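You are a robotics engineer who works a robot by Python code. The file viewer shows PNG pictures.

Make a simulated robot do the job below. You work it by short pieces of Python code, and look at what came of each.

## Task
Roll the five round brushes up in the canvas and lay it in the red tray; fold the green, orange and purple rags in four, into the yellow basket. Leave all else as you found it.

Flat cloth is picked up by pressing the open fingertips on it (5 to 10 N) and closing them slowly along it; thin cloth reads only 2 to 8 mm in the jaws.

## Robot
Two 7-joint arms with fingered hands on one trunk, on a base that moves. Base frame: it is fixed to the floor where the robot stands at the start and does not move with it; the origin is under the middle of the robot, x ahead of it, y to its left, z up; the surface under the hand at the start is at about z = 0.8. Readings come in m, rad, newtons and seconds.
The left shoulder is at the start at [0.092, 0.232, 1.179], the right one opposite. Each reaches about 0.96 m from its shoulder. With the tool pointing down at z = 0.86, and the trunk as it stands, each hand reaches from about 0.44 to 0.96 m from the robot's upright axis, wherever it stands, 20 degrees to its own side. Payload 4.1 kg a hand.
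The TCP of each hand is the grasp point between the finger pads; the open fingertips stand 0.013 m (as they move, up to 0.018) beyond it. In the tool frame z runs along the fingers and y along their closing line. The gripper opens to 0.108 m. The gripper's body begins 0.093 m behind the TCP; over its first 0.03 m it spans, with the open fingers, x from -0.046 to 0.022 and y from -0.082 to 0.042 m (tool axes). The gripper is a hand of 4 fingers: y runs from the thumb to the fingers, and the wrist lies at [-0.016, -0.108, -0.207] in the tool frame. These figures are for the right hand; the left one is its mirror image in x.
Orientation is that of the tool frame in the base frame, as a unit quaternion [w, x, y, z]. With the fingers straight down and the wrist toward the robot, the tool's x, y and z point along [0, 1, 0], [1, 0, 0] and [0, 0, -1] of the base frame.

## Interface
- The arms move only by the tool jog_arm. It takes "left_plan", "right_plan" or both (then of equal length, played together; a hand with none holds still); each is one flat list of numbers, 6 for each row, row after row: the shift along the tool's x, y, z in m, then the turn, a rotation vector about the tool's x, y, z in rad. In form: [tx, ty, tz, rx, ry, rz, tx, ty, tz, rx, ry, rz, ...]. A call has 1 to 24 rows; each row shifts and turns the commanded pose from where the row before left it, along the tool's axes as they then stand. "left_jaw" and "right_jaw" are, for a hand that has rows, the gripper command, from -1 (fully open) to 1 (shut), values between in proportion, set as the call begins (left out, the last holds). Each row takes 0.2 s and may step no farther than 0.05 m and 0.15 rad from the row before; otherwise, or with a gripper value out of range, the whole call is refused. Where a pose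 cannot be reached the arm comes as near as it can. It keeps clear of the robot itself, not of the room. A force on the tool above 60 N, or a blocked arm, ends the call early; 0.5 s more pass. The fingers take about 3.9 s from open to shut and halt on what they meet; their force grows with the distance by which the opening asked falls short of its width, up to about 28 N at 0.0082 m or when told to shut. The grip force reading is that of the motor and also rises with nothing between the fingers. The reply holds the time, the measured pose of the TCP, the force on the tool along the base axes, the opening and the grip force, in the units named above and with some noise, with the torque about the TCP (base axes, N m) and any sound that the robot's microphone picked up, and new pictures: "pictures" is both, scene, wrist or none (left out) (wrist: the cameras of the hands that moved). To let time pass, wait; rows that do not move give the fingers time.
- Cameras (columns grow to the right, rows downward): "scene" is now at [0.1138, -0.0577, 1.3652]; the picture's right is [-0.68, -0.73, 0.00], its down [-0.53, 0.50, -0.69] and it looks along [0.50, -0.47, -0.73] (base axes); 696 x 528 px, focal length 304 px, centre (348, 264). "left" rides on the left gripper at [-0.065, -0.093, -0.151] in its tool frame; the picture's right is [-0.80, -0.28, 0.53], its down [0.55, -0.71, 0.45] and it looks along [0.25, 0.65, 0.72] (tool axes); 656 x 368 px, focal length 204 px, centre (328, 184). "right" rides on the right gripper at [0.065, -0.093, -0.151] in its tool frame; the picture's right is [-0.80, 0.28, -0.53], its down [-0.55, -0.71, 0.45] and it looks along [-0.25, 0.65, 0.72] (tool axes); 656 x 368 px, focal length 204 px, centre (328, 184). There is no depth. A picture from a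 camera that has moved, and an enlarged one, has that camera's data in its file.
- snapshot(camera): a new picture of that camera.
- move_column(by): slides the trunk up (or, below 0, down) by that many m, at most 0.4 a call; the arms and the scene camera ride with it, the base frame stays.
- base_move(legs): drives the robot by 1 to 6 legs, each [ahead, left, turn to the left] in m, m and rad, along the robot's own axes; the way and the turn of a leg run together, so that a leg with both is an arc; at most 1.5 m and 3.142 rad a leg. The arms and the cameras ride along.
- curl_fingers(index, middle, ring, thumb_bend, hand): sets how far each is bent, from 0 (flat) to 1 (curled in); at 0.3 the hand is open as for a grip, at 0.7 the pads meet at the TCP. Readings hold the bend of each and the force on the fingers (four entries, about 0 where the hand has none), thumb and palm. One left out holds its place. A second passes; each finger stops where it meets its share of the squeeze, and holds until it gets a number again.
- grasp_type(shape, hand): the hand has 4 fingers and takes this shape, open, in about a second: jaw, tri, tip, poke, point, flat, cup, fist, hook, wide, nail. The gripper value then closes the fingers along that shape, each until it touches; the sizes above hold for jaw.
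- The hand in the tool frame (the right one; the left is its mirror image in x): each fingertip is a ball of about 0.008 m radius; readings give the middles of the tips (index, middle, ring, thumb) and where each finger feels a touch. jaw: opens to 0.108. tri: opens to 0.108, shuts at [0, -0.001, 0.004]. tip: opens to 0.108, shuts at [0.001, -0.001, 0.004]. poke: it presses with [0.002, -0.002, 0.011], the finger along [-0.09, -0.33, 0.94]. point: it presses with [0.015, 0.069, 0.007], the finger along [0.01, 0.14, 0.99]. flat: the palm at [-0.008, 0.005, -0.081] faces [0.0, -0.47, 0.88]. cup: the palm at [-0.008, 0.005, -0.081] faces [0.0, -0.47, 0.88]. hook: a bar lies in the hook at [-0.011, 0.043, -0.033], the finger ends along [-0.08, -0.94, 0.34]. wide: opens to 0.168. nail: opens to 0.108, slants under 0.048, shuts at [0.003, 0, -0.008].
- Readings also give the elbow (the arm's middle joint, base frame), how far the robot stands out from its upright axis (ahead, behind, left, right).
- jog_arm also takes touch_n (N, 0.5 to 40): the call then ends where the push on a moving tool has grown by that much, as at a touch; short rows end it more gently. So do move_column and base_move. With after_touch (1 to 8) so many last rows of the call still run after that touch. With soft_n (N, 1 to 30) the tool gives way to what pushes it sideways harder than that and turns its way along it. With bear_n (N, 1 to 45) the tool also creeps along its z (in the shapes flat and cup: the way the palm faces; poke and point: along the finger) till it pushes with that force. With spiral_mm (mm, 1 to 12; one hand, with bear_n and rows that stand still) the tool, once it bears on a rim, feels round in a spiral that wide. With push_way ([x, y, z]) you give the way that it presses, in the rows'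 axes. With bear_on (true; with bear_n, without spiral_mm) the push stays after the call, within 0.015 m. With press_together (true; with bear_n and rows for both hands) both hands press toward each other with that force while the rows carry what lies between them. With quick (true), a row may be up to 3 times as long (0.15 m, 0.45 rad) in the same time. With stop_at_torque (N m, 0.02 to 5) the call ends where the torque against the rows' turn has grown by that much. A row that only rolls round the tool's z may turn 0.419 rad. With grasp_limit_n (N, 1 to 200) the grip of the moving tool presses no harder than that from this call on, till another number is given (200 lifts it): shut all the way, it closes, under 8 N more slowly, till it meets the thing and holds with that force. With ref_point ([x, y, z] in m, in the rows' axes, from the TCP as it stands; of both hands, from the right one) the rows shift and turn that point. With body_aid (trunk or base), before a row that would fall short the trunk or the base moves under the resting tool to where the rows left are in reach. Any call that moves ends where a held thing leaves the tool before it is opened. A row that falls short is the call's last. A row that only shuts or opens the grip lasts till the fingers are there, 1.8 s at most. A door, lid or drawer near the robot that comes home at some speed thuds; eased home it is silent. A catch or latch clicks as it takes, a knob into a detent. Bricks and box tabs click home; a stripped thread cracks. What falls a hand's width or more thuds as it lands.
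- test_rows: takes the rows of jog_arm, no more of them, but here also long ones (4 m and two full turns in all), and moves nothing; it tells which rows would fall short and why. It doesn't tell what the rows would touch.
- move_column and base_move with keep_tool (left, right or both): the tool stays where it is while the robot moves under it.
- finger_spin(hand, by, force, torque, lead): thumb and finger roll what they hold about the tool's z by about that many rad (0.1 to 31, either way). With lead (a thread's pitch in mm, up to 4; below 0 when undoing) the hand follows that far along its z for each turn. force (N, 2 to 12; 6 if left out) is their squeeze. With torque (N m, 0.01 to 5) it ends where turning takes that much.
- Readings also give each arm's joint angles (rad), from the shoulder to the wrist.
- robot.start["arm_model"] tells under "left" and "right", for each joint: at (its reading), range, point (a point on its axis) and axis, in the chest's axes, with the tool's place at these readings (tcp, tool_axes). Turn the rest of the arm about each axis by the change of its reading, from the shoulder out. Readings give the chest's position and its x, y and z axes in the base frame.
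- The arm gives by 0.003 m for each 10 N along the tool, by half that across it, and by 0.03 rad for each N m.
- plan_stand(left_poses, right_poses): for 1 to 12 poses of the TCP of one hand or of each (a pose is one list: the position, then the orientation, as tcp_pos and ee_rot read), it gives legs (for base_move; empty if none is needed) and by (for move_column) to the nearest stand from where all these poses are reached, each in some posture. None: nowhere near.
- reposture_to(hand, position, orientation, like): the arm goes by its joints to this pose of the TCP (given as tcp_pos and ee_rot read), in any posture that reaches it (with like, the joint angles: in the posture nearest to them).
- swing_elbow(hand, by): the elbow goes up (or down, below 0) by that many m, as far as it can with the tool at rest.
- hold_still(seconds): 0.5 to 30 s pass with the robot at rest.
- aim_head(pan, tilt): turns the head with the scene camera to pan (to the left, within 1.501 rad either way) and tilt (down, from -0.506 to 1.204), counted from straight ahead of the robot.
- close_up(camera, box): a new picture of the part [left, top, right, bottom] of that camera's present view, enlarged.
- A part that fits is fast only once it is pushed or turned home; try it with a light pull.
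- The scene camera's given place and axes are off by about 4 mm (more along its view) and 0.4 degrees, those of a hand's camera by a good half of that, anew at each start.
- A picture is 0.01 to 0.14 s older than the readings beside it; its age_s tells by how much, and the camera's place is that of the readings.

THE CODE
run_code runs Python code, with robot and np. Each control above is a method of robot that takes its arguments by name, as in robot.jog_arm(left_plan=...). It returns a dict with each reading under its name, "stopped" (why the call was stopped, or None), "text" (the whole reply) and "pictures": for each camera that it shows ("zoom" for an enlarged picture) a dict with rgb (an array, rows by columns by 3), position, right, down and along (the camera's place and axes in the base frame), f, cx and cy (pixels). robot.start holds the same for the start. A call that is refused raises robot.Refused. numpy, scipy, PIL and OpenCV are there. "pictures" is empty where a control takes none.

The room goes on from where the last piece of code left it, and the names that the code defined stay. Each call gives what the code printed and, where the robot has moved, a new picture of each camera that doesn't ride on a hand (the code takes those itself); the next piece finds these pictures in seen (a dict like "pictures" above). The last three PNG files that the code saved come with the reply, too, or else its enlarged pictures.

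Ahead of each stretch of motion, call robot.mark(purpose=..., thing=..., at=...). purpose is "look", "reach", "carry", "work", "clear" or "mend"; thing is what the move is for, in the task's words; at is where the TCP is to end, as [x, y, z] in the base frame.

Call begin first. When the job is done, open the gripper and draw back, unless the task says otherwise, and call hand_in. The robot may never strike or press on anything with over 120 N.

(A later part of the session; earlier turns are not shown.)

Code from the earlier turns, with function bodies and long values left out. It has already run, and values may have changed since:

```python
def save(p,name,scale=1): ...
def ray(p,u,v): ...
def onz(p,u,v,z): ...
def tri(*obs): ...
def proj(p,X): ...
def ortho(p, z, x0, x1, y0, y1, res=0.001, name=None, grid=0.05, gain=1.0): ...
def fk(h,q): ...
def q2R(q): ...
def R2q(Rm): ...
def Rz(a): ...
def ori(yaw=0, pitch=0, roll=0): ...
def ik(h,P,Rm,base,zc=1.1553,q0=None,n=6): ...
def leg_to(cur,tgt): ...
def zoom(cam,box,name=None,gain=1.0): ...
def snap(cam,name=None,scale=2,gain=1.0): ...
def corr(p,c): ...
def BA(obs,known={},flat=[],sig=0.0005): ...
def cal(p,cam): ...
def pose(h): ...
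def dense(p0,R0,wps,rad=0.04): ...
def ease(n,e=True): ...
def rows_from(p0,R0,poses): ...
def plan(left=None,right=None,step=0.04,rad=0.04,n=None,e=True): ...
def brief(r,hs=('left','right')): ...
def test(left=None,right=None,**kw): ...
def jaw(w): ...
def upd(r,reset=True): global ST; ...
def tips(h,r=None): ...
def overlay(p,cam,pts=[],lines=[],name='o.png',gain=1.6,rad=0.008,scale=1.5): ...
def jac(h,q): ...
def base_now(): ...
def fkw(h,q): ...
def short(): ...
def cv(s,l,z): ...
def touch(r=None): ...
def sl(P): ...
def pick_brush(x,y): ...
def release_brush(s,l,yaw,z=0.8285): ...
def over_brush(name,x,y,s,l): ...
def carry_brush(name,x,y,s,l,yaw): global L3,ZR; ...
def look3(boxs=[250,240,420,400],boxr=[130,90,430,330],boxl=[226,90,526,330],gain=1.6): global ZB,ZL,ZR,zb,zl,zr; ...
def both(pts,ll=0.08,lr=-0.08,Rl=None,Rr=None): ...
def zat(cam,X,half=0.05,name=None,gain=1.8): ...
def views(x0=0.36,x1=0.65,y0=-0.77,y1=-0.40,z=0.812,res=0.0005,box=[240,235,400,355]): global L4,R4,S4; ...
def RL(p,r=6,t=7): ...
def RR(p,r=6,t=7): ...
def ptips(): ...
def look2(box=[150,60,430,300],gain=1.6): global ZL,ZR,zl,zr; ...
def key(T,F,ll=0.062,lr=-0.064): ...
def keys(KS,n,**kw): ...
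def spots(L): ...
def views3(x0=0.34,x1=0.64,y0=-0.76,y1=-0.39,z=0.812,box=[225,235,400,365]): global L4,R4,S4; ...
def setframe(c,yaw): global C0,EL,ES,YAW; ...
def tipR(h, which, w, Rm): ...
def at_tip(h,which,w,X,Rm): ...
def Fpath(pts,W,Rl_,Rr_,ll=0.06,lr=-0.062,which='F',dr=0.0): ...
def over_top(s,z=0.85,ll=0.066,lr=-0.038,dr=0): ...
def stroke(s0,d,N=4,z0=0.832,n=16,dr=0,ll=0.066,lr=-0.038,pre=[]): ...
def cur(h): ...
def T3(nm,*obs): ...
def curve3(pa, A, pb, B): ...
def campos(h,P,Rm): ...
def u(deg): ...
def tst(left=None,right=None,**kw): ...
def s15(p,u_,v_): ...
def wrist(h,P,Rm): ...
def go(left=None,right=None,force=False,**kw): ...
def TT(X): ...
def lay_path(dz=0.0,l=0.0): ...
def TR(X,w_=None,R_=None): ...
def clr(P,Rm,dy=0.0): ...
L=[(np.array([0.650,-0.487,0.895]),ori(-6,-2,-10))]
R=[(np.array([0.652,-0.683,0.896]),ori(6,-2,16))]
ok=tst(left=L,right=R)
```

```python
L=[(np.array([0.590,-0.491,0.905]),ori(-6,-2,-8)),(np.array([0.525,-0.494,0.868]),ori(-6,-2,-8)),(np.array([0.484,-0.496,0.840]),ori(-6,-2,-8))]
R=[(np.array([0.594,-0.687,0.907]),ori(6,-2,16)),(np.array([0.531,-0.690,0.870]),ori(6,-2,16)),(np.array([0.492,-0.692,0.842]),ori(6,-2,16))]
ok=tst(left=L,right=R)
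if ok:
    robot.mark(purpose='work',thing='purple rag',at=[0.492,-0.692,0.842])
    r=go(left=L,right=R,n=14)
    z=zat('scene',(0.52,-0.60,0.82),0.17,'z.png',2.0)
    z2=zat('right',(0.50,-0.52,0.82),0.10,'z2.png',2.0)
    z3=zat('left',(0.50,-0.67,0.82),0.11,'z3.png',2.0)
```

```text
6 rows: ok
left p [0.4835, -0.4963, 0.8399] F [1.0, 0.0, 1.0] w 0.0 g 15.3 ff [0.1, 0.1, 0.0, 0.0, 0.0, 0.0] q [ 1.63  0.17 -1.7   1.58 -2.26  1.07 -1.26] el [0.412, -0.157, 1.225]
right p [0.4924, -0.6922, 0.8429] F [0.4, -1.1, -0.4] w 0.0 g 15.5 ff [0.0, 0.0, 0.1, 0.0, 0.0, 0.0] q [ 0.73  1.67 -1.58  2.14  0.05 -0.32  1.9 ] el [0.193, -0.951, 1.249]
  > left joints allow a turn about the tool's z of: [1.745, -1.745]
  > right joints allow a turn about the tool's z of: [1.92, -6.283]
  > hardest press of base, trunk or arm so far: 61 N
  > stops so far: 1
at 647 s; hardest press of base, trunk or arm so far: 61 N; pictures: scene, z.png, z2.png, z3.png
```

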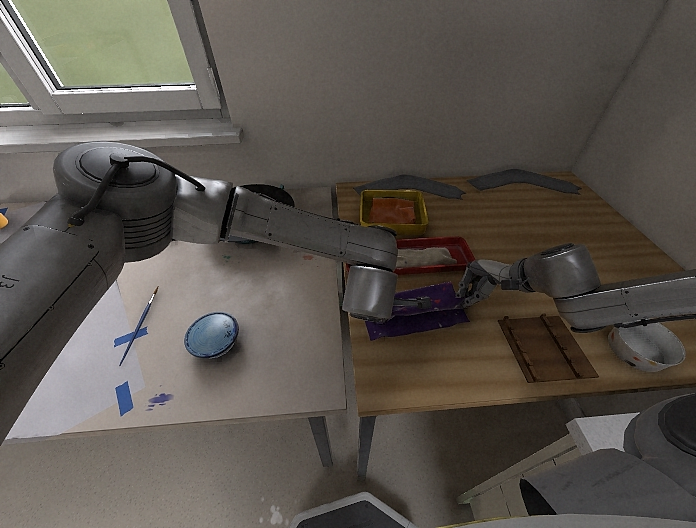

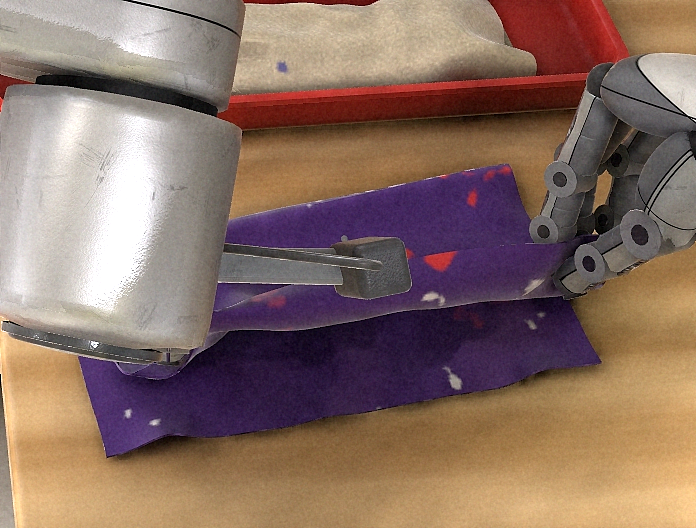

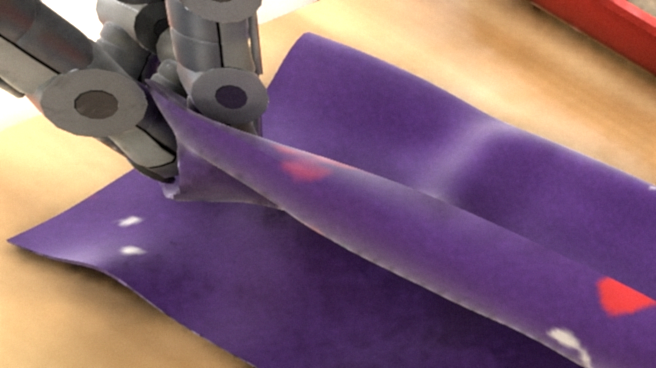

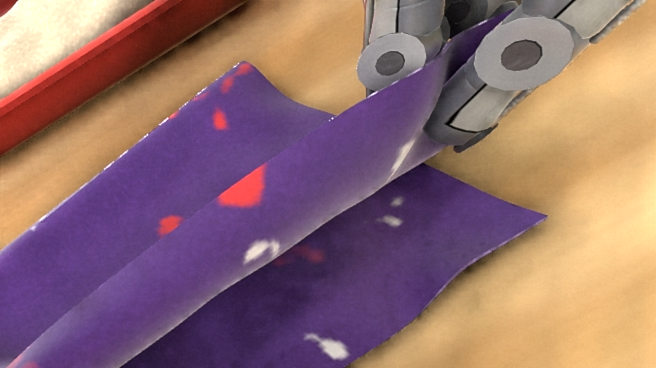

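```python
T3('BL',(z,107,457),(z2,8,240))
T3('BR',(z,601,362),(z3,549,216))
T3('foldR',(z,509,163),(z3,243,61))
print('foldL',onz(z2,305,33,0.812),'foldM',onz(z,330,201,0.812),onz(z,232,219,0.812))
T3('hemred',(z,440,260),(z3,244,190),(z2,625,296))
T3('hemwhite',(z,433,298),(z3,261,252),(z2,568,343))
T3('pink',(z,277,300),(z2,305,168))
T3('leftlow',(z,122,368),(z2,168,195))
ptips()
z4=zat('right',(0.49,-0.495,0.83),0.05,'z2.png',2.4)
z5=zat('left',(0.49,-0.495,0.83),0.06,'z3.png',2.4)
```

```text
BL [ 0.4452 -0.4647  0.8042] sl (0.4452, -0.4647) err [0.0007, 0.0007]
BR [ 0.4567 -0.7033  0.8105] sl (0.4567, -0.7033) err [0.0006, 0.0006]
foldR [ 0.5786 -0.7053  0.8135] sl (0.5786, -0.7053) err [0.0005, 0.0005]
foldL [ 0.553  -0.4536  0.812 ] foldM [ 0.5688 -0.6053  0.812 ] [ 0.5644 -0.5524  0.812 ]
hemred [ 0.4924 -0.6272  0.858 ] sl (0.4924, -0.6272) err [0.0001, 0.0008, 0.0007]
hemwhite [ 0.4782 -0.6208  0.8488] sl (0.4782, -0.6208) err [0.0003, 0.001, 0.0007]
pink [ 0.4802 -0.5465  0.8598] sl (0.4802, -0.5465) err [0.0, 0.0]
leftlow [ 0.4813 -0.4802  0.8098] sl (0.4813, -0.4802) err [0.0044, 0.0044]
left [(0.4853, -0.5079, 0.8373), (0.4859, -0.4859, 0.8328), (0.4868, -0.4699, 0.8358), (0.4761, -0.4975, 0.8372)]
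right [(0.4947, -0.6803, 0.8404), (0.4966, -0.6989, 0.835), (0.4961, -0.7178, 0.8357), (0.4858, -0.6917, 0.8397)]
at 647 s; hardest press of base, trunk or arm so far: 61 N; pictures: z2.png, z3.png
```

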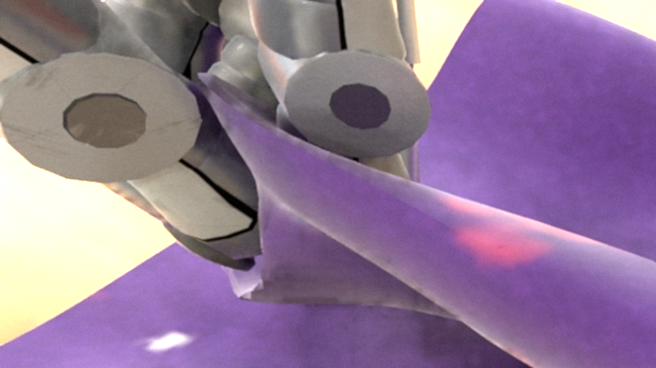

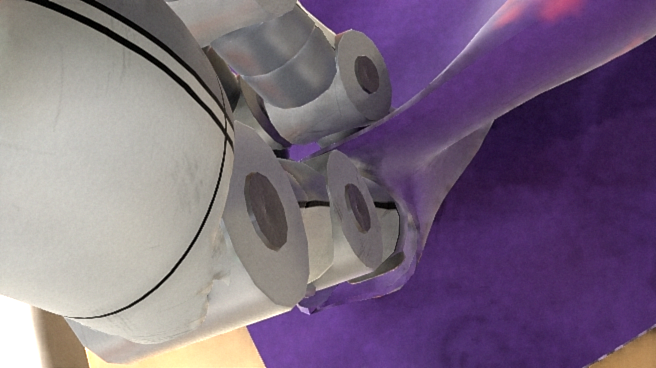

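```python
L=[(np.array([0.457,-0.489,0.826]),ori(-4,10,-6))]
R=[(np.array([0.472,-0.685,0.829]),ori(4,2,12))]
print(wrist('right',*R[0]))
ok=tst(left=L,right=R)
if ok:
    robot.mark(purpose='work',thing='purple rag',at=[0.472,-0.685,0.829])
    r=go(left=L,right=R,n=5)
    z=zat('scene',(0.51,-0.60,0.82),0.17,'z.png',2.0)
    z2=zat('right',(0.48,-0.52,0.82),0.10,'z2.png',2.0)
    z3=zat('left',(0.49,-0.67,0.82),0.11,'z3.png',2.0)
```

```text
[ 0.3615 -0.7516  1.0243]
2 rows: ok
left p [0.4565, -0.4889, 0.8263] F [-0.3, -0.6, 1.3] w 0.0 g 15.3 ff [0.0, 0.0, 0.0, 0.0, 0.1, 0.1] q [ 1.63  0.08 -1.77  1.74 -2.53  1.32 -0.98] el [0.407, -0.189, 1.213]
right p [0.4719, -0.6854, 0.8279] F [-0.3, 0.6, -0.7] w 0.0 g 14.3 ff [0.0, 0.0, 0.0, 0.0, 0.0, 0.1] q [ 0.59  1.64 -1.5   2.21 -0.16 -0.51  2.03] el [0.186, -0.954, 1.231]
  > left joints allow a turn about the tool's z of: [2.269, -5.411]
  > right joints allow a turn about the tool's z of: [1.745, -6.283]
  > hardest press of base, trunk or arm so far: 61 N
  > stops so far: 1
at 649 s; hardest press of base, trunk or arm so far: 61 N; pictures: scene, z.png, z2.png, z3.png
```

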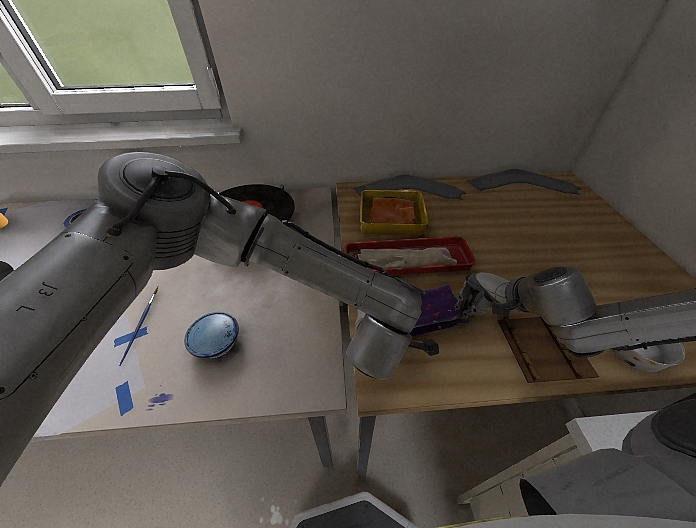

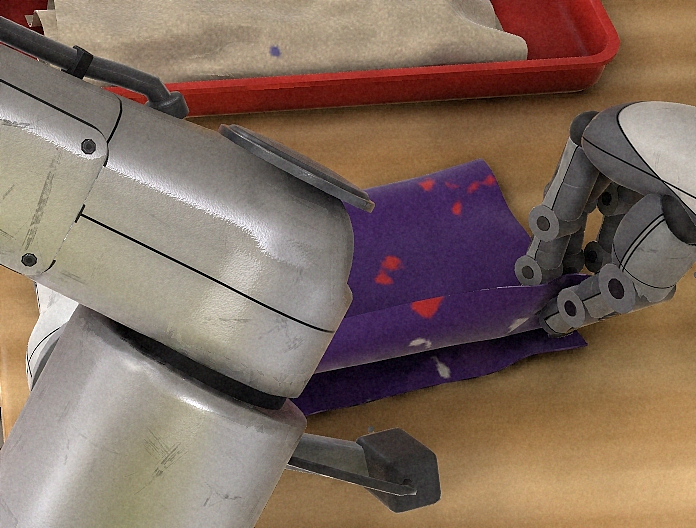

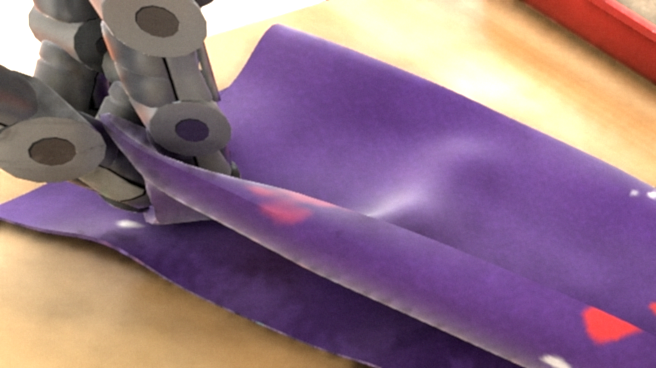

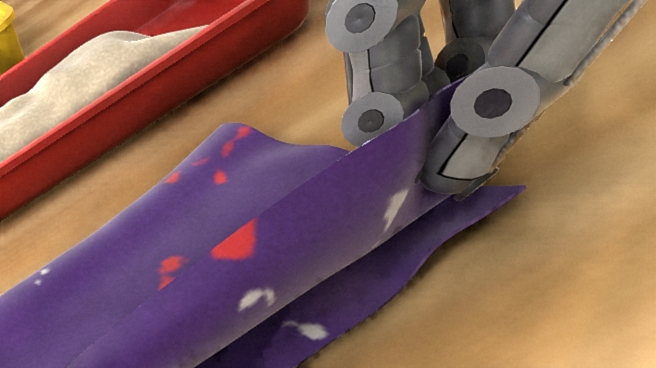

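```python
a={}
for h in ('left','right'):
    p,Rm=cur(h)
    ts=[0,0,0.05,0.2,0.42,0.66,0.87,1,1]
    a[h+'_plan']=rows_from(p,Rm,[(p+np.array([-0.022,0,0.001])*t,Rm) for t in ts])
robot.mark(purpose='clear',thing='purple rag',at=[0.45,-0.685,0.829])
r=upd(robot.jog_arm(**a,left_jaw=jaw(0.034),right_jaw=jaw(0.034)))
brief(r)
z=zat('scene',(0.51,-0.60,0.82),0.17,'z.png',2.0)
z2=zat('right',(0.48,-0.52,0.82),0.10,'z2.png',2.0)
z3=zat('left',(0.49,-0.67,0.82),0.11,'z3.png',2.0)
```

```text
left p [0.4347, -0.489, 0.8269] F [0.4, 0.6, 1.3] w 0.0352 g 0.0 ff [0.1, 0.0, 0.0, 0.0, 0.0, 0.0] q [ 1.63  0.06 -1.77  1.78 -2.53  1.38 -0.94] el [0.406, -0.195, 1.211]
right p [0.4497, -0.6849, 0.8298] F [-0.6, 0.3, 0.4] w 0.0328 g 0.2 ff [0.1, 0.0, 0.0, 0.0, 0.0, 0.0] q [ 0.53  1.67 -1.49  2.25 -0.23 -0.52  2.08] el [0.175, -0.957, 1.237]
  > left joints allow a turn about the tool's z of: [2.269, -5.411]
  > right joints allow a turn about the tool's z of: [1.745, -6.283]
  > hardest press of base, trunk or arm so far: 61 N
  > stops so far: 1
at 652 s; hardest press of base, trunk or arm so far: 61 N; pictures: scene, z.png, z2.png, z3.png
```

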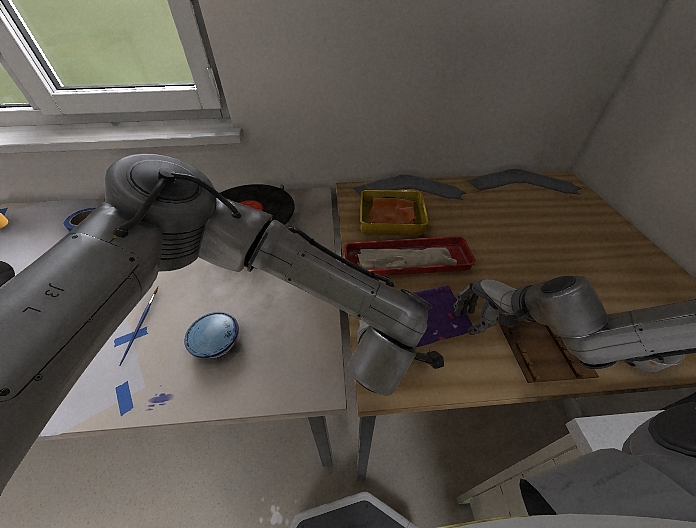

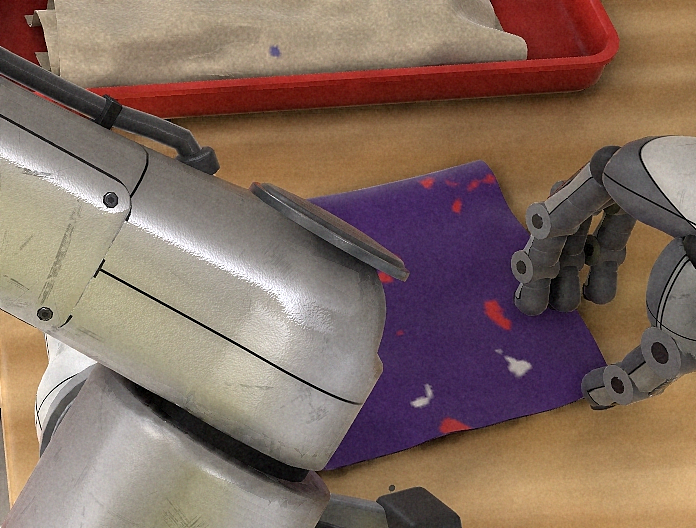

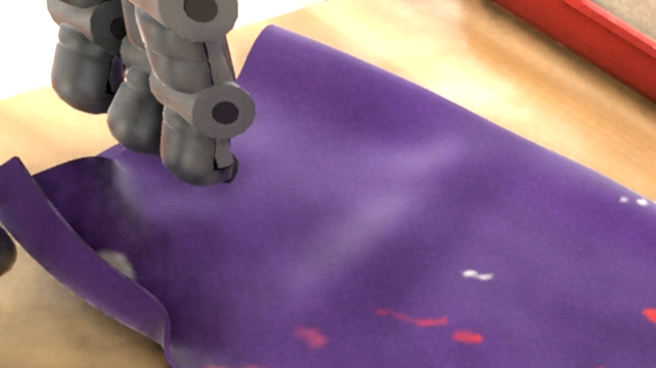

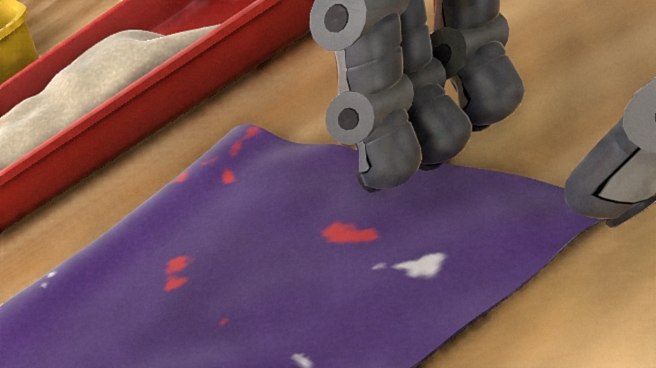

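```python
L=[(np.array([0.420,-0.486,0.834]),ori(-4,8,-6)),(np.array([0.420,-0.478,0.885]),ori(-4,4,-6)),(np.array([0.47,-0.42,0.94]),ori(-8,4,-8)),(np.array([0.58,-0.30,0.96]),ori(-25,5,-6))]
R=[(np.array([0.445,-0.685,0.845]),ori(4,0,12)),(np.array([0.445,-0.683,0.875]),ori(10,-2,12)),(np.array([0.475,-0.645,0.905]),ori(52,0,8)),(np.array([0.495,-0.592,0.895]),ori(93,1.5,4))]
ok=tst(left=L,right=R)
if ok:
    robot.mark(purpose='reach',thing='purple rag',at=[0.495,-0.592,0.895])
    r=go(left=L,right=R,lw=0.056,rw=0.056,n=22)
    ps=snap('scene')
    z=zat('scene',(0.50,-0.585,0.81),0.17,'z.png',2.0)
    ortho(ps,0.808,0.37,0.63,-0.78,-0.40,0.0005,'o.png',0.05,2.0)
    pr=snap('right','r.png',1.5,1.5)
```

```text
14 rows: ok
left p [0.5782, -0.2989, 0.9618] F [0.8, -0.2, 0.3] w 0.0545 g 0.1 ff [0.0, 0.0, 0.0, 0.1, 0.1, 0.0] q [ 1.81  0.76 -1.88  1.75 -2.05  0.51 -1.88] el [0.362, 0.035, 1.351]
right p [0.4943, -0.5918, 0.8952] F [0.2, 0.0, -0.8] w 0.0534 g 0.1 ff [0.0, 0.0, 0.0, 0.0, 0.0, 0.0] q [ 1.4   1.43 -1.73  2.05  2.26 -0.68 -1.09] el [0.308, -0.887, 1.291]
  > left joints allow a turn about the tool's z of: [0.175, -5.76]
  > right joints allow a turn about the tool's z of: [0.349, -2.793]
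  > hardest press of base, trunk or arm so far: 61 N
  > stops so far: 1
at 656 s; hardest press of base, trunk or arm so far: 61 N; pictures: scene, z.png, o.png, r.png
```

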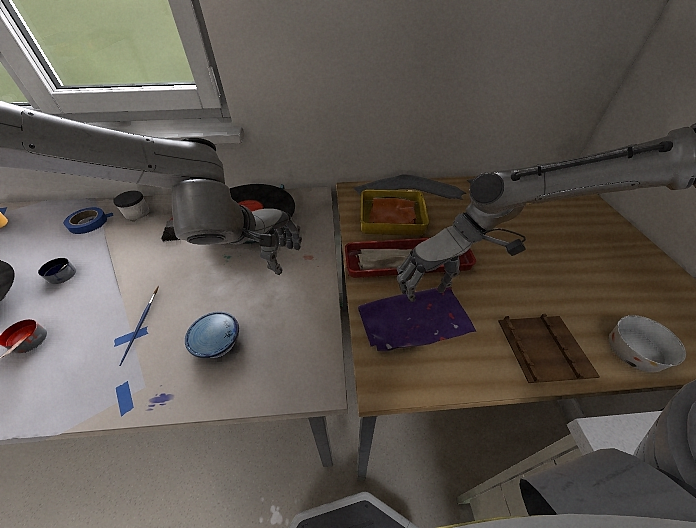

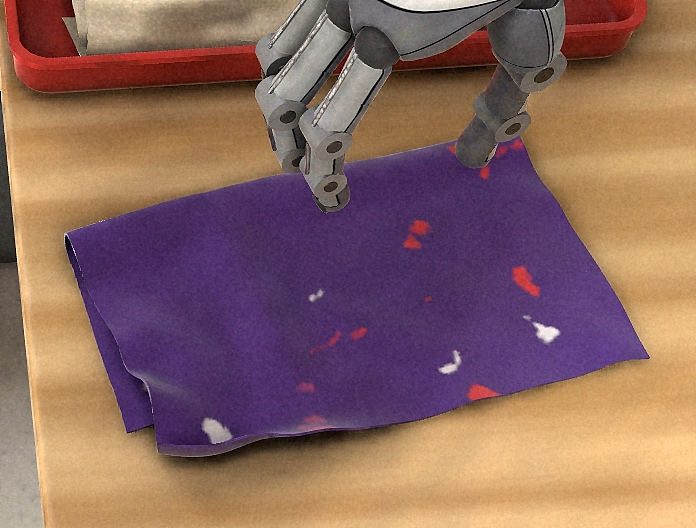

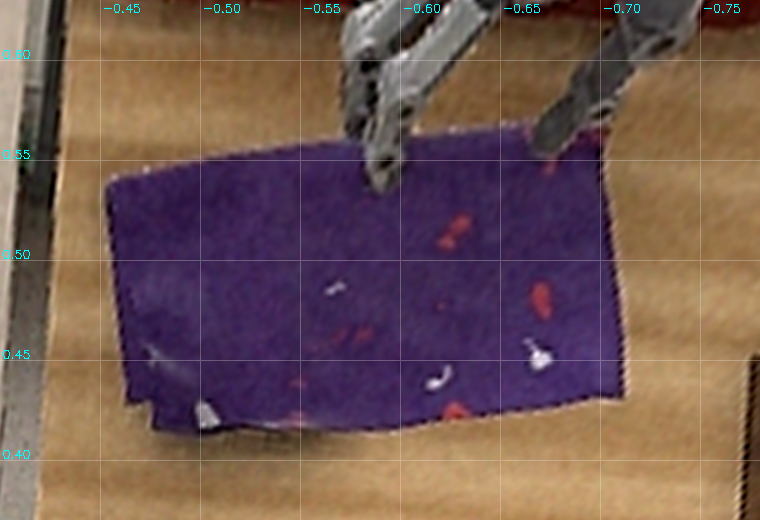

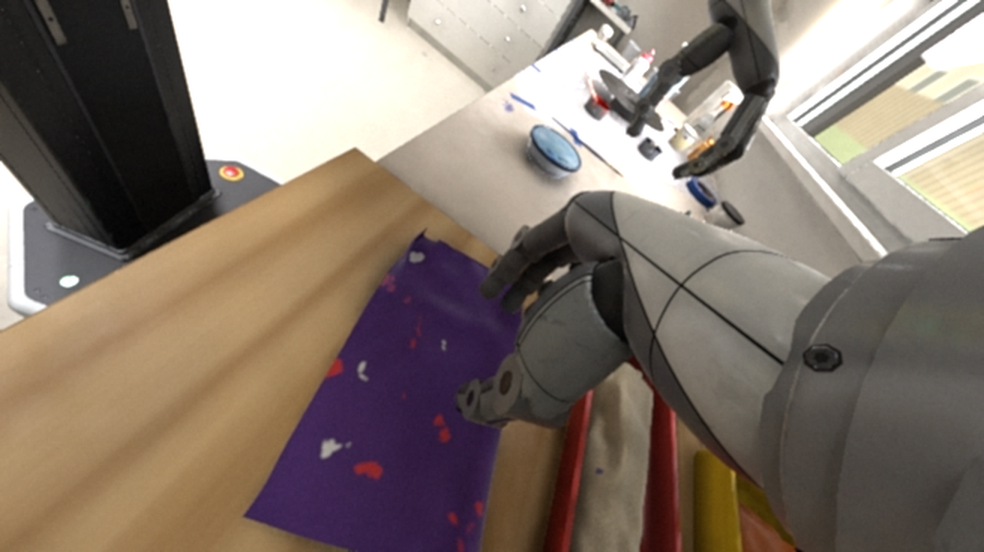

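```python
Rg=ori(95.5,1.5,4)
P=np.array([0.488,-0.583,0.8195])
ok=tst(right=[(P+[0,0,0.03],Rg),(P,Rg)])
if ok:
    robot.mark(purpose='reach',thing='purple rag',at=P.tolist())
    r=go(right=[(P+[0,0,0.03],Rg),(P,Rg)],rw=0.060,n=8,quiet=True)
    robot.mark(purpose='work',thing='purple rag',at=[0.488,-0.583,0.8145])
    r=upd(robot.jog_arm(right_plan=[0]*6*5,bear_n=9))
    brief(r,['right']); ptips()
    r=upd(robot.jog_arm(right_plan=[0]*6*12,right_jaw=1,bear_n=9,grasp_limit_n=15))
    brief(r,['right'])
    z=zat('scene',(0.50,-0.585,0.81),0.17,'z.png',2.0)
    z2=zat('right',(0.49,-0.585,0.82),0.07,'z2.png',2.0)
```

```text
2 rows: ok
right p [0.4878, -0.5824, 0.8147] F [-0.7, -1.2, 8.1] w 0.0602 g 0.0 ff [0.0, 0.1, 0.0, 0.0, 0.1, 0.0] q [ 1.26  1.31 -1.74  1.96  2.22 -0.59 -1.17] el [0.337, -0.87, 1.244]
  > right joints allow a turn about the tool's z of: [0.524, -2.967]
  > hardest press of base, trunk or arm so far: 61 N
  > stops so far: 1
left [(0.6065, -0.3233, 0.9625), (0.6148, -0.3053, 0.96), (0.6216, -0.2891, 0.9618), (0.5471, -0.2816, 0.9554)]
right [(0.4763, -0.5454, 0.8106), (0.494, -0.5447, 0.8101), (0.5111, -0.5407, 0.8134), (0.4945, -0.6195, 0.8103)]
right p [0.4878, -0.5823, 0.8147] F [0.0, -1.4, 8.9] w 0.0 g 15.0 ff [0.0, 0.0, 0.1, 0.0, 0.0, 0.1] q [ 1.25  1.31 -1.74  1.96  2.22 -0.6  -1.18] el [0.337, -0.87, 1.243]
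  > right joints allow a turn about the tool's z of: [0.524, -2.967]
  > hardest press of base, trunk or arm so far: 61 N
  > stops so far: 1
at 665 s; hardest press of base, trunk or arm so far: 61 N; pictures: scene, z.png, z2.png
```

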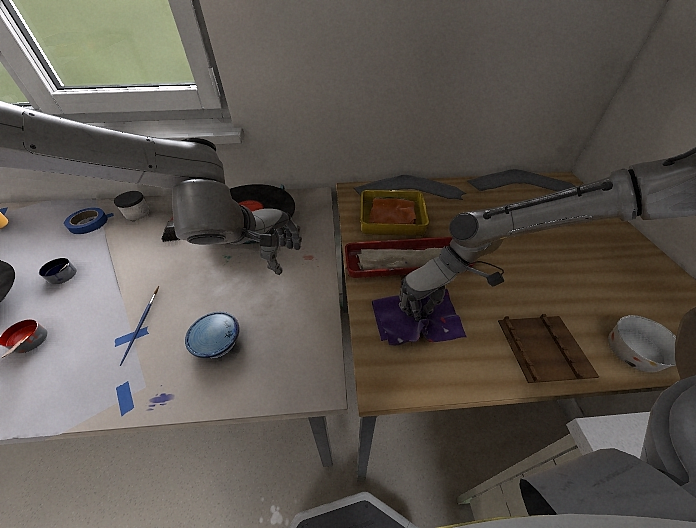

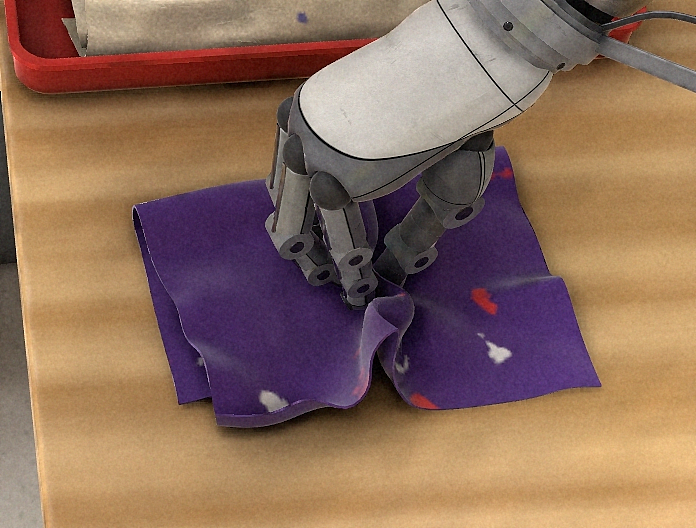

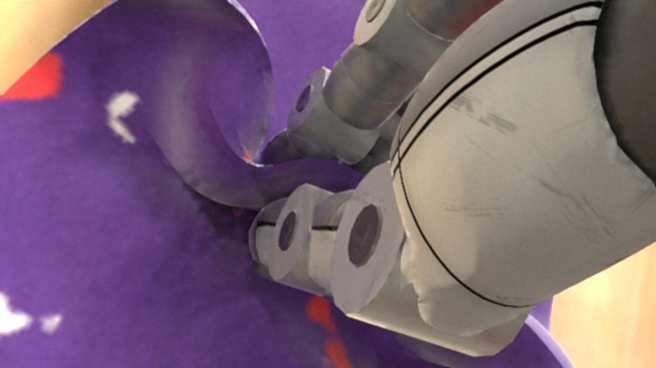

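```python
robot.mark(purpose='work',thing='purple rag',at=[0.488,-0.583,0.885])
r=go(right=[(np.array([0.488,-0.583,0.885]),Rg)],n=7)
z=zat('scene',(0.49,-0.585,0.84),0.13,'z.png',2.2)
z2=zat('right',(0.48,-0.585,0.85),0.10,'z2.png',2.0)
```

```text
right p [0.4881, -0.5829, 0.8815] F [0.0, 0.6, -2.4] w 0.0 g 14.7 ff [0.0, 0.0, 0.0, 0.0, 0.1, 0.1] q [ 1.35  1.4  -1.7   2.04  2.24 -0.68 -1.1 ] el [0.316, -0.883, 1.281]
  > right joints allow a turn about the tool's z of: [0.349, -2.793]
  > hardest press of base, trunk or arm so far: 61 N
  > stops so far: 1
at 667 s; hardest press of base, trunk or arm so far: 61 N; pictures: scene, z.png, z2.png
```

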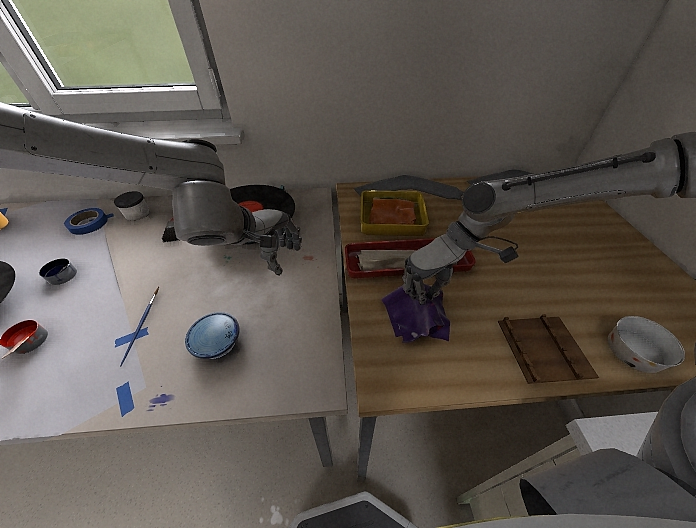

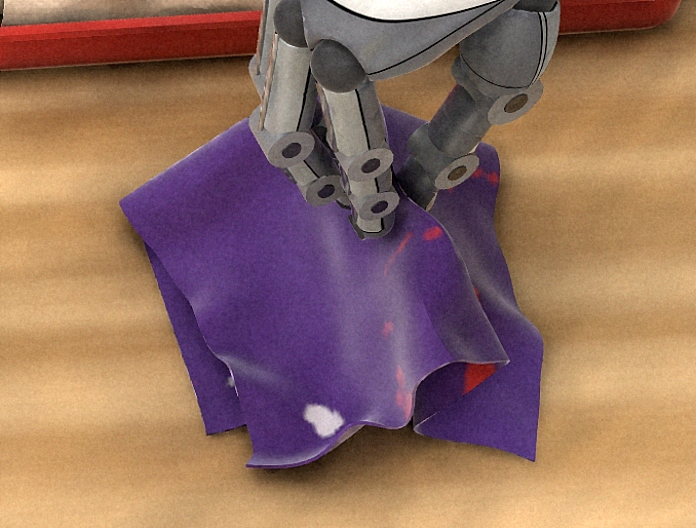

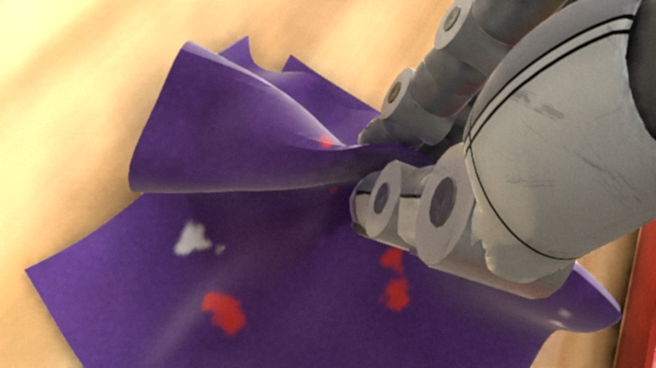

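```python
setframe((0.880,-0.619),-9.3)
l=-0.004
W=[(np.array([0.490,-0.583,0.955]),Rg),(np.array([0.53,-0.587,0.99]),ori(50,-8,0)),(np.array([0.62,-0.592,0.998]),ori(5,-25,-10)),(cv(-0.150,l,0.982),ori(-9.3,-36,-20))]
ok=tst(right=W)
if ok:
    robot.mark(purpose='carry',thing='purple rag',at=cv(-0.150,l,0.982).tolist())
    r=go(right=W,n=26)
    P=pose('right')[0]
    z=zat('scene',P+[0,0,-0.06],0.12,'z.png',2.2)
    z2=zat('right',P+[-0.01,0,-0.05],0.11,'z2.png',2.0)
    z3=zat('left',P+[-0.01,0,-0.06],0.11,'z3.png',2.2)
```

```text
19 rows: ok
right p [0.7319, -0.5978, 0.9814] F [-0.7, -1.3, -0.7] w 0.0 g 15.1 ff [0.0, 0.0, 0.1, 0.0, 0.0, 0.0] q [ 1.66  0.75 -1.88  1.07  1.81 -1.39  0.65] el [0.454, -0.664, 1.298]
  > right joints allow a turn about the tool's z of: [1.047, -0.698]
  > hardest press of base, trunk or arm so far: 61 N
  > stops so far: 1
at 675 s; hardest press of base, trunk or arm so far: 61 N; pictures: scene, z.png, z2.png, z3.png
```

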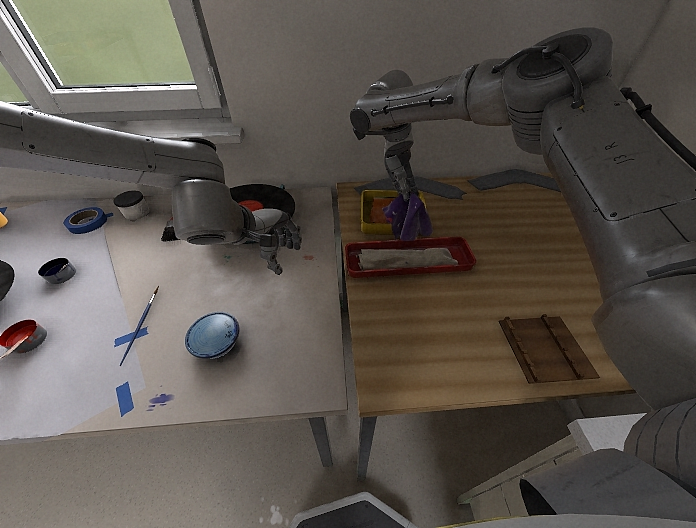

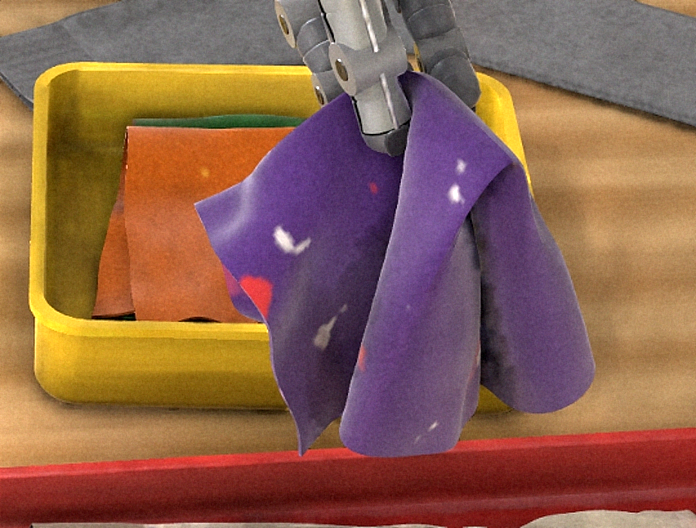

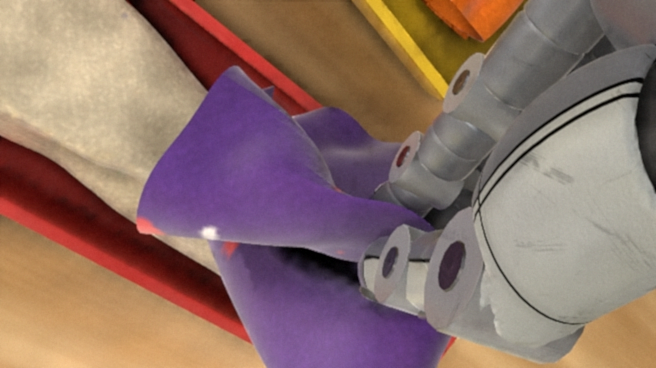

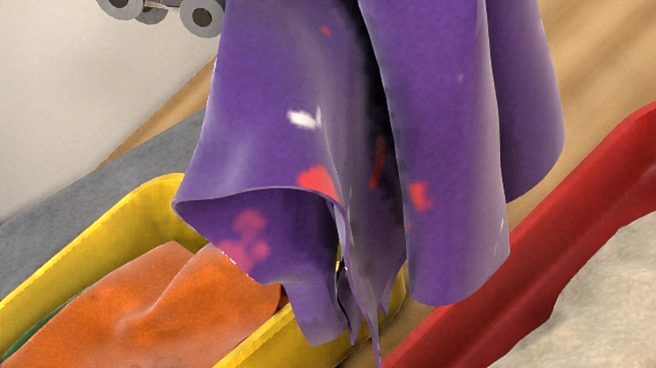

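```python
bx,by,bh=-0.0373,-0.3581,0.117
def tob(X):
    d=np.array(X[:2])-[bx,by];return np.round([d[0]*np.cos(bh)+d[1]*np.sin(bh),-d[0]*np.sin(bh)+d[1]*np.cos(bh)],3)
pp=snap('scene','s.png',1.5,1.6)
for zz in (0.15,0.22,0.3):
    print(zz,'scene',[tob(onz(pp,a/1.5,b/1.5,zz)).tolist() for a,b in [(437,790),(450,768),(545,738),(600,778),(620,790)]])
    print(zz,'right',[tob(onz(pr,a/1.5,b/1.5,zz)).tolist() for a,b in [(10,300),(24,205),(205,160),(240,165),(280,185),(230,172)]])
print('legs',onz(pp,490/1.5,700/1.5,0),onz(pp,541/1.5,718/1.5,0),'cab',onz(pp,690/1.5,752/1.5,0))
def Q(P,Rm): return list(P)+list(R2q(Rm))
Lp=[Q(cv(0.04,0.035,0.858),ori(-9.3,20,-35))]
Rp=[Q(cv(0.04,-0.042,0.858),ori(-9.3,20,20))]
print(robot.plan_stand(left_poses=Lp,right_poses=Rp))
print(robot.start['text'][:1800])
```

```text
0.15 scene [[0.25, 0.132], [0.279, 0.1], [0.276, -0.114], [0.18, -0.208], [0.151, -0.242]]
0.15 right [[-0.184, -0.234], [-0.339, -0.057], [-0.231, 0.279], [-0.164, 0.326], [-0.044, 0.331], [-0.163, 0.283]]
0.22 scene [[0.244, 0.124], [0.271, 0.094], [0.269, -0.109], [0.178, -0.198], [0.15, -0.23]]
0.22 right [[-0.135, -0.246], [-0.279, -0.083], [-0.179, 0.227], [-0.117, 0.27], [-0.006, 0.275], [-0.116, 0.231]]
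0.3 scene [[0.237, 0.114], [0.262, 0.086], [0.26, -0.103], [0.175, -0.186], [0.15, -0.216]]
0.3 right [[-0.08, -0.26], [-0.209, -0.112], [-0.119, 0.168], [-0.063, 0.207], [0.037, 0.211], [-0.062, 0.171]]
legs [ 0.3675 -0.3184  0.    ] [ 0.31   -0.4449  0.    ] cab [ 0.1898 -0.7976  0.    ]
{'stopped': None, 'text': 'legs: None\nby: None', 'legs': None, 'by': None, 'pictures': {}}
clock: 0.0
left_tcp_pos: [0.6758, -0.0507, 1.0125]
left_ee_rot: [-0.001, 0.707, 0.707, -0.001]
left_contact_force: [0.0, 0.0, 0.0]
left_torque: [0.0, 0.0, 0.0]
left_grip_width: 0.1076
left_gripper_force: 0.0
left_shape: jaw
left_bend: [0.3, 0.3, 0.3, 0.3]
left_finger forces: [0.0, 0.0, 0.0, 0.0, 0.0, 0.1]
left_fingertips: [[-0.009, 0.0613, 0.0047], [0.0101, 0.0608, 0.003], [0.0277, 0.0621, 0.0005], [0.0071, -0.0616, 0.0024]]
left_joint angles: [1.714, 0.569, -1.363, 1.422, -1.97, 1.333, -1.864]
left_elbow: [0.464, 0.283, 1.258]
right_tcp_pos: [0.4347, -0.4543, 1.039]
right_ee_rot: [-0.001, 0.707, 0.707, 0.0]
right_contact_force: [0.0, 0.0, 0.0]
right_torque: [0.0, 0.0, 0.0]
right_grip_width: 0.1079
right_gripper_force: 0.1
right_shape: jaw
right_bend: [0.3, 0.3, 0.3, 0.3]
right_finger forces: [0.1, 0.1, 0.1, 0.0, 0.1, 0.0]
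right_fingertips: [[0.0099, 0.0618, 0.0043], [-0.0105, 0.0616, 0.0042], [-0.0282, 0.0622, -0.0003], [-0.0069, -0.0617, 0.0018]]
right_joint angles: [0.204, 2.492, -0.778, 2.206, -0.604, 0.173, 2.82]
right_elbow: [0.055, -0.488, 1.448]
trunk travel left (down, up): [-0.662, 0.278]
robot x, y, heading: [-0.0011, 0.0011, 0.002]
stands out: [0.76, 0.29, 0.35, 0.59]
chest position: [0.004, -0.002, 1.1553]
chest axes: [[1.0, 0.0, -0.0035], [0.0, 1.0, 0.0017], [0.0035, -0.0017, 1.0]]
head pan, tilt: [-0.754, 0.812]
at 675 s; hardest press of base, trunk or arm so far: 61 N; pictures: scene, s.png
```

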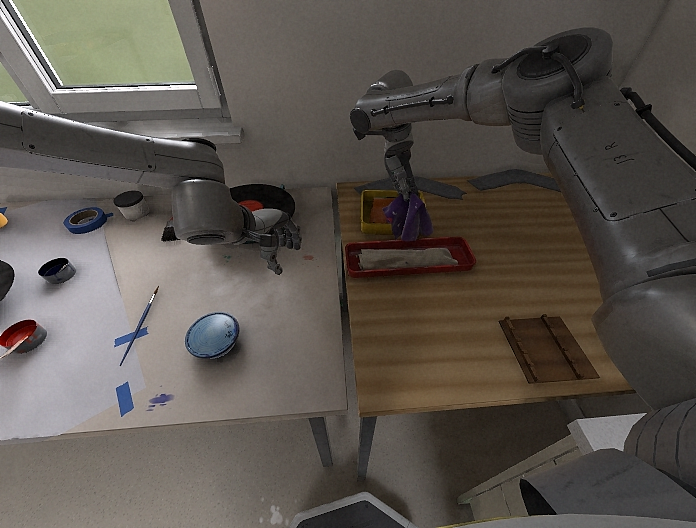

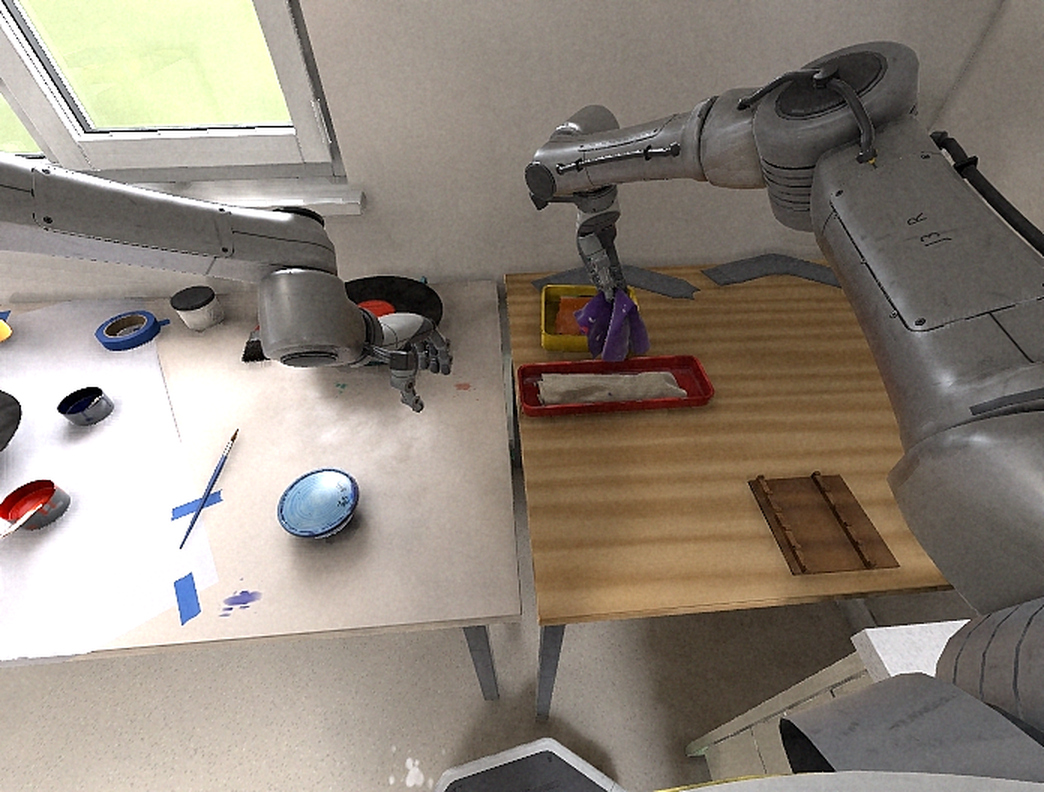

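```python
def PS(Lp,Rp):
    kw={}
    if Lp: kw['left_poses']=Lp
    if Rp: kw['right_poses']=Rp
    r=robot.plan_stand(**kw); return r['legs'],r['by']
print('left only',PS(Lp,None))
print('right only',PS(None,Rp))
for sep in (0.05,0.077,0.10):
    for rl,rr in [(-35,20),(-45,35)]:
        print(sep,rl,rr,'near',PS([Q([0.62,-0.45+sep/2,0.95],ori(0,10,rl))],[Q([0.62,-0.45-sep/2,0.95],ori(0,10,rr))]),
          'basket',PS([Q(cv(0.04,sep/2,0.858),ori(-9.3,20,rl))],[Q(cv(0.04,-sep/2,0.858),ori(-9.3,20,rr))]))
```

```text
left only ([[0.0, -0.075, 0.0], [0.0, 0.0, -1.047]], -0.2)
right only ([[0.0, -0.075, 0.0], [0.0, 0.0, 0.524]], -0.1)
0.05 -35 20 near ([], 0.0) basket (None, None)
0.05 -45 35 near ([], 0.0) basket (None, None)
0.077 -35 20 near ([], 0.0) basket (None, None)
0.077 -45 35 near ([], 0.0) basket (None, None)
0.1 -35 20 near ([], 0.0) basket (None, None)
0.1 -45 35 near ([], 0.0) basket (None, None)
at 675 s; hardest press of base, trunk or arm so far: 61 N; pictures: scene
```

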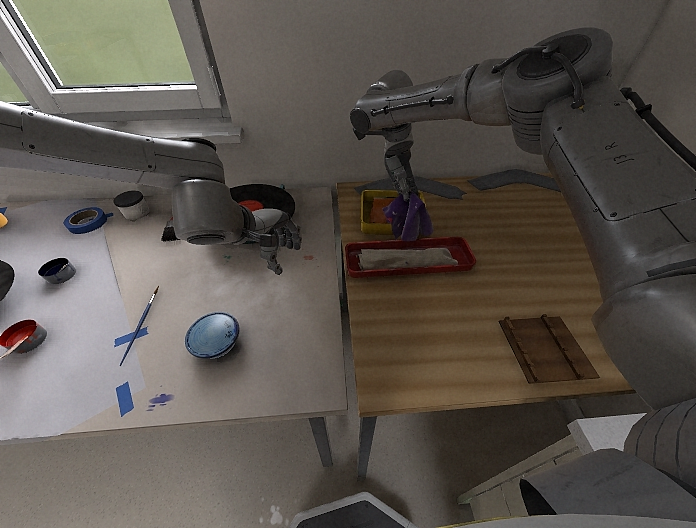

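```python
setframe((0,0),0)
R=[(np.array([0.60,-0.575,1.0]),ori(-9,-20,-8))]
L=[(np.array([0.575,-0.42,0.975]),ori(-5,0,-55))]
ok=tst(left=L,right=R)
print(campos('right',*R[0]),campos('left',*L[0]),wrist('left',*L[0]))
if ok:
    robot.mark(purpose='mend',thing='purple rag',at=[0.60,-0.575,1.0])
    r=go(left=L,right=R,lw=0.036,n=13)
```

```text
9 rows: ok
[ 0.5745 -0.4845  1.1638] [ 0.4899 -0.3258  1.1149] [ 0.483  -0.2325  1.0806]
left p [0.5756, -0.4195, 0.9742] F [1.5, 0.7, 2.4] w 0.0375 g 0.1 ff [0.0, 0.1, 0.0, 0.0, 0.0, 0.0] q [ 1.29  0.7  -1.35  1.69 -2.28  0.38 -1.35] el [0.362, 0.068, 1.171]
right p [0.5997, -0.5761, 0.9992] F [1.5, -0.8, -1.1] w 0.0 g 14.9 ff [0.1, 0.1, 0.0, 0.0, 0.0, 0.0] q [ 1.84  1.2  -1.99  2.06  1.41 -1.1   1.44] el [0.365, -0.801, 1.375]
  > left joints allow a turn about the tool's z of: [2.793, -6.283]
  > right joints allow a turn about the tool's z of: [2.443, -2.618]
  > hardest press of base, trunk or arm so far: 61 N
  > stops so far: 1
at 679 s; hardest press of base, trunk or arm so far: 61 N; pictures: scene
```

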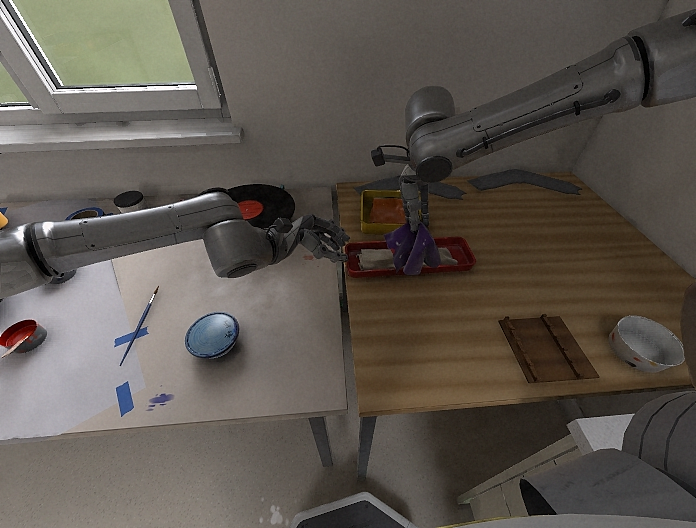

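```python
P=pose('right')[0]
z=zat('scene',P+[0,0,-0.05],0.09,'z.png',2.4)
z2=zat('right',P+[-0.01,0.01,-0.03],0.08,'z2.png',2.2)
z3=zat('left',P+[-0.01,0.02,-0.045],0.085,'z3.png',2.6)
```

```text
at 680 s; hardest press of base, trunk or arm so far: 61 N; pictures: z.png, z2.png, z3.png
```

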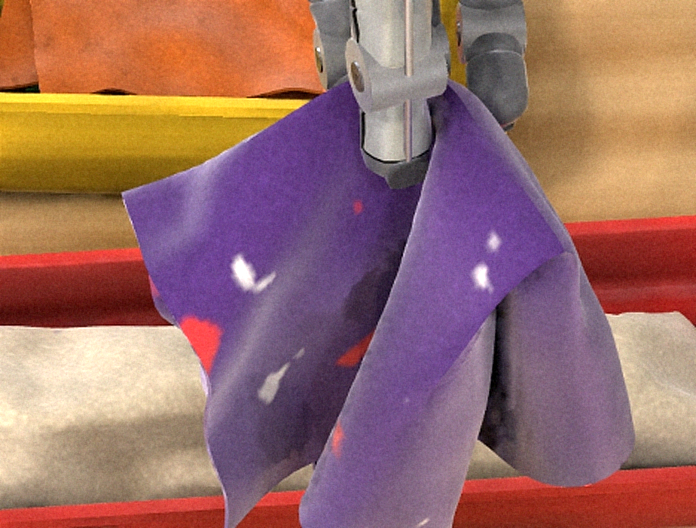

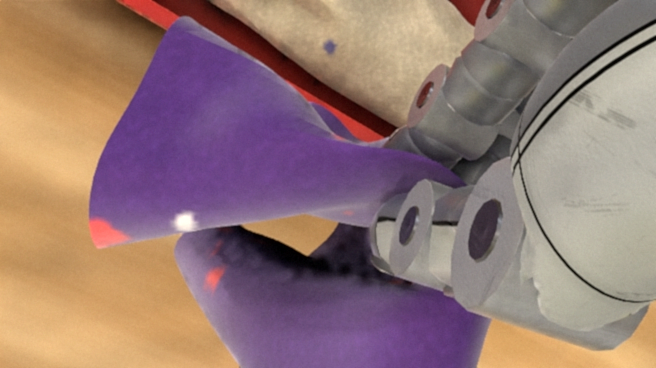

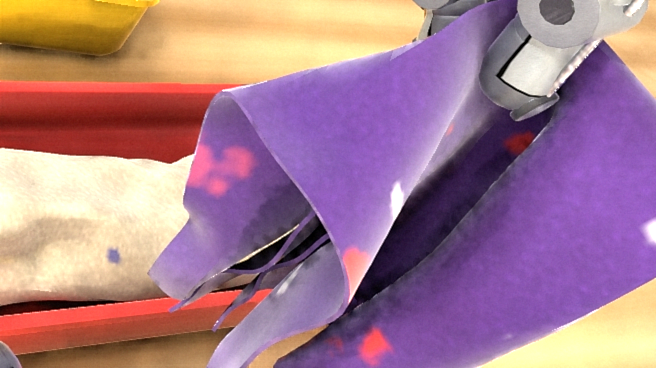

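```python
z=zat('scene',(0.59,-0.545,0.90),0.06,'z.png',2.4)
z3=zat('left',(0.595,-0.545,0.905),0.06,'z3.png',2.4)
pr=snap('right','r.png',1.5,1.6)
```

```text
at 680 s; hardest press of base, trunk or arm so far: 61 N; pictures: z.png, z3.png, r.png
```

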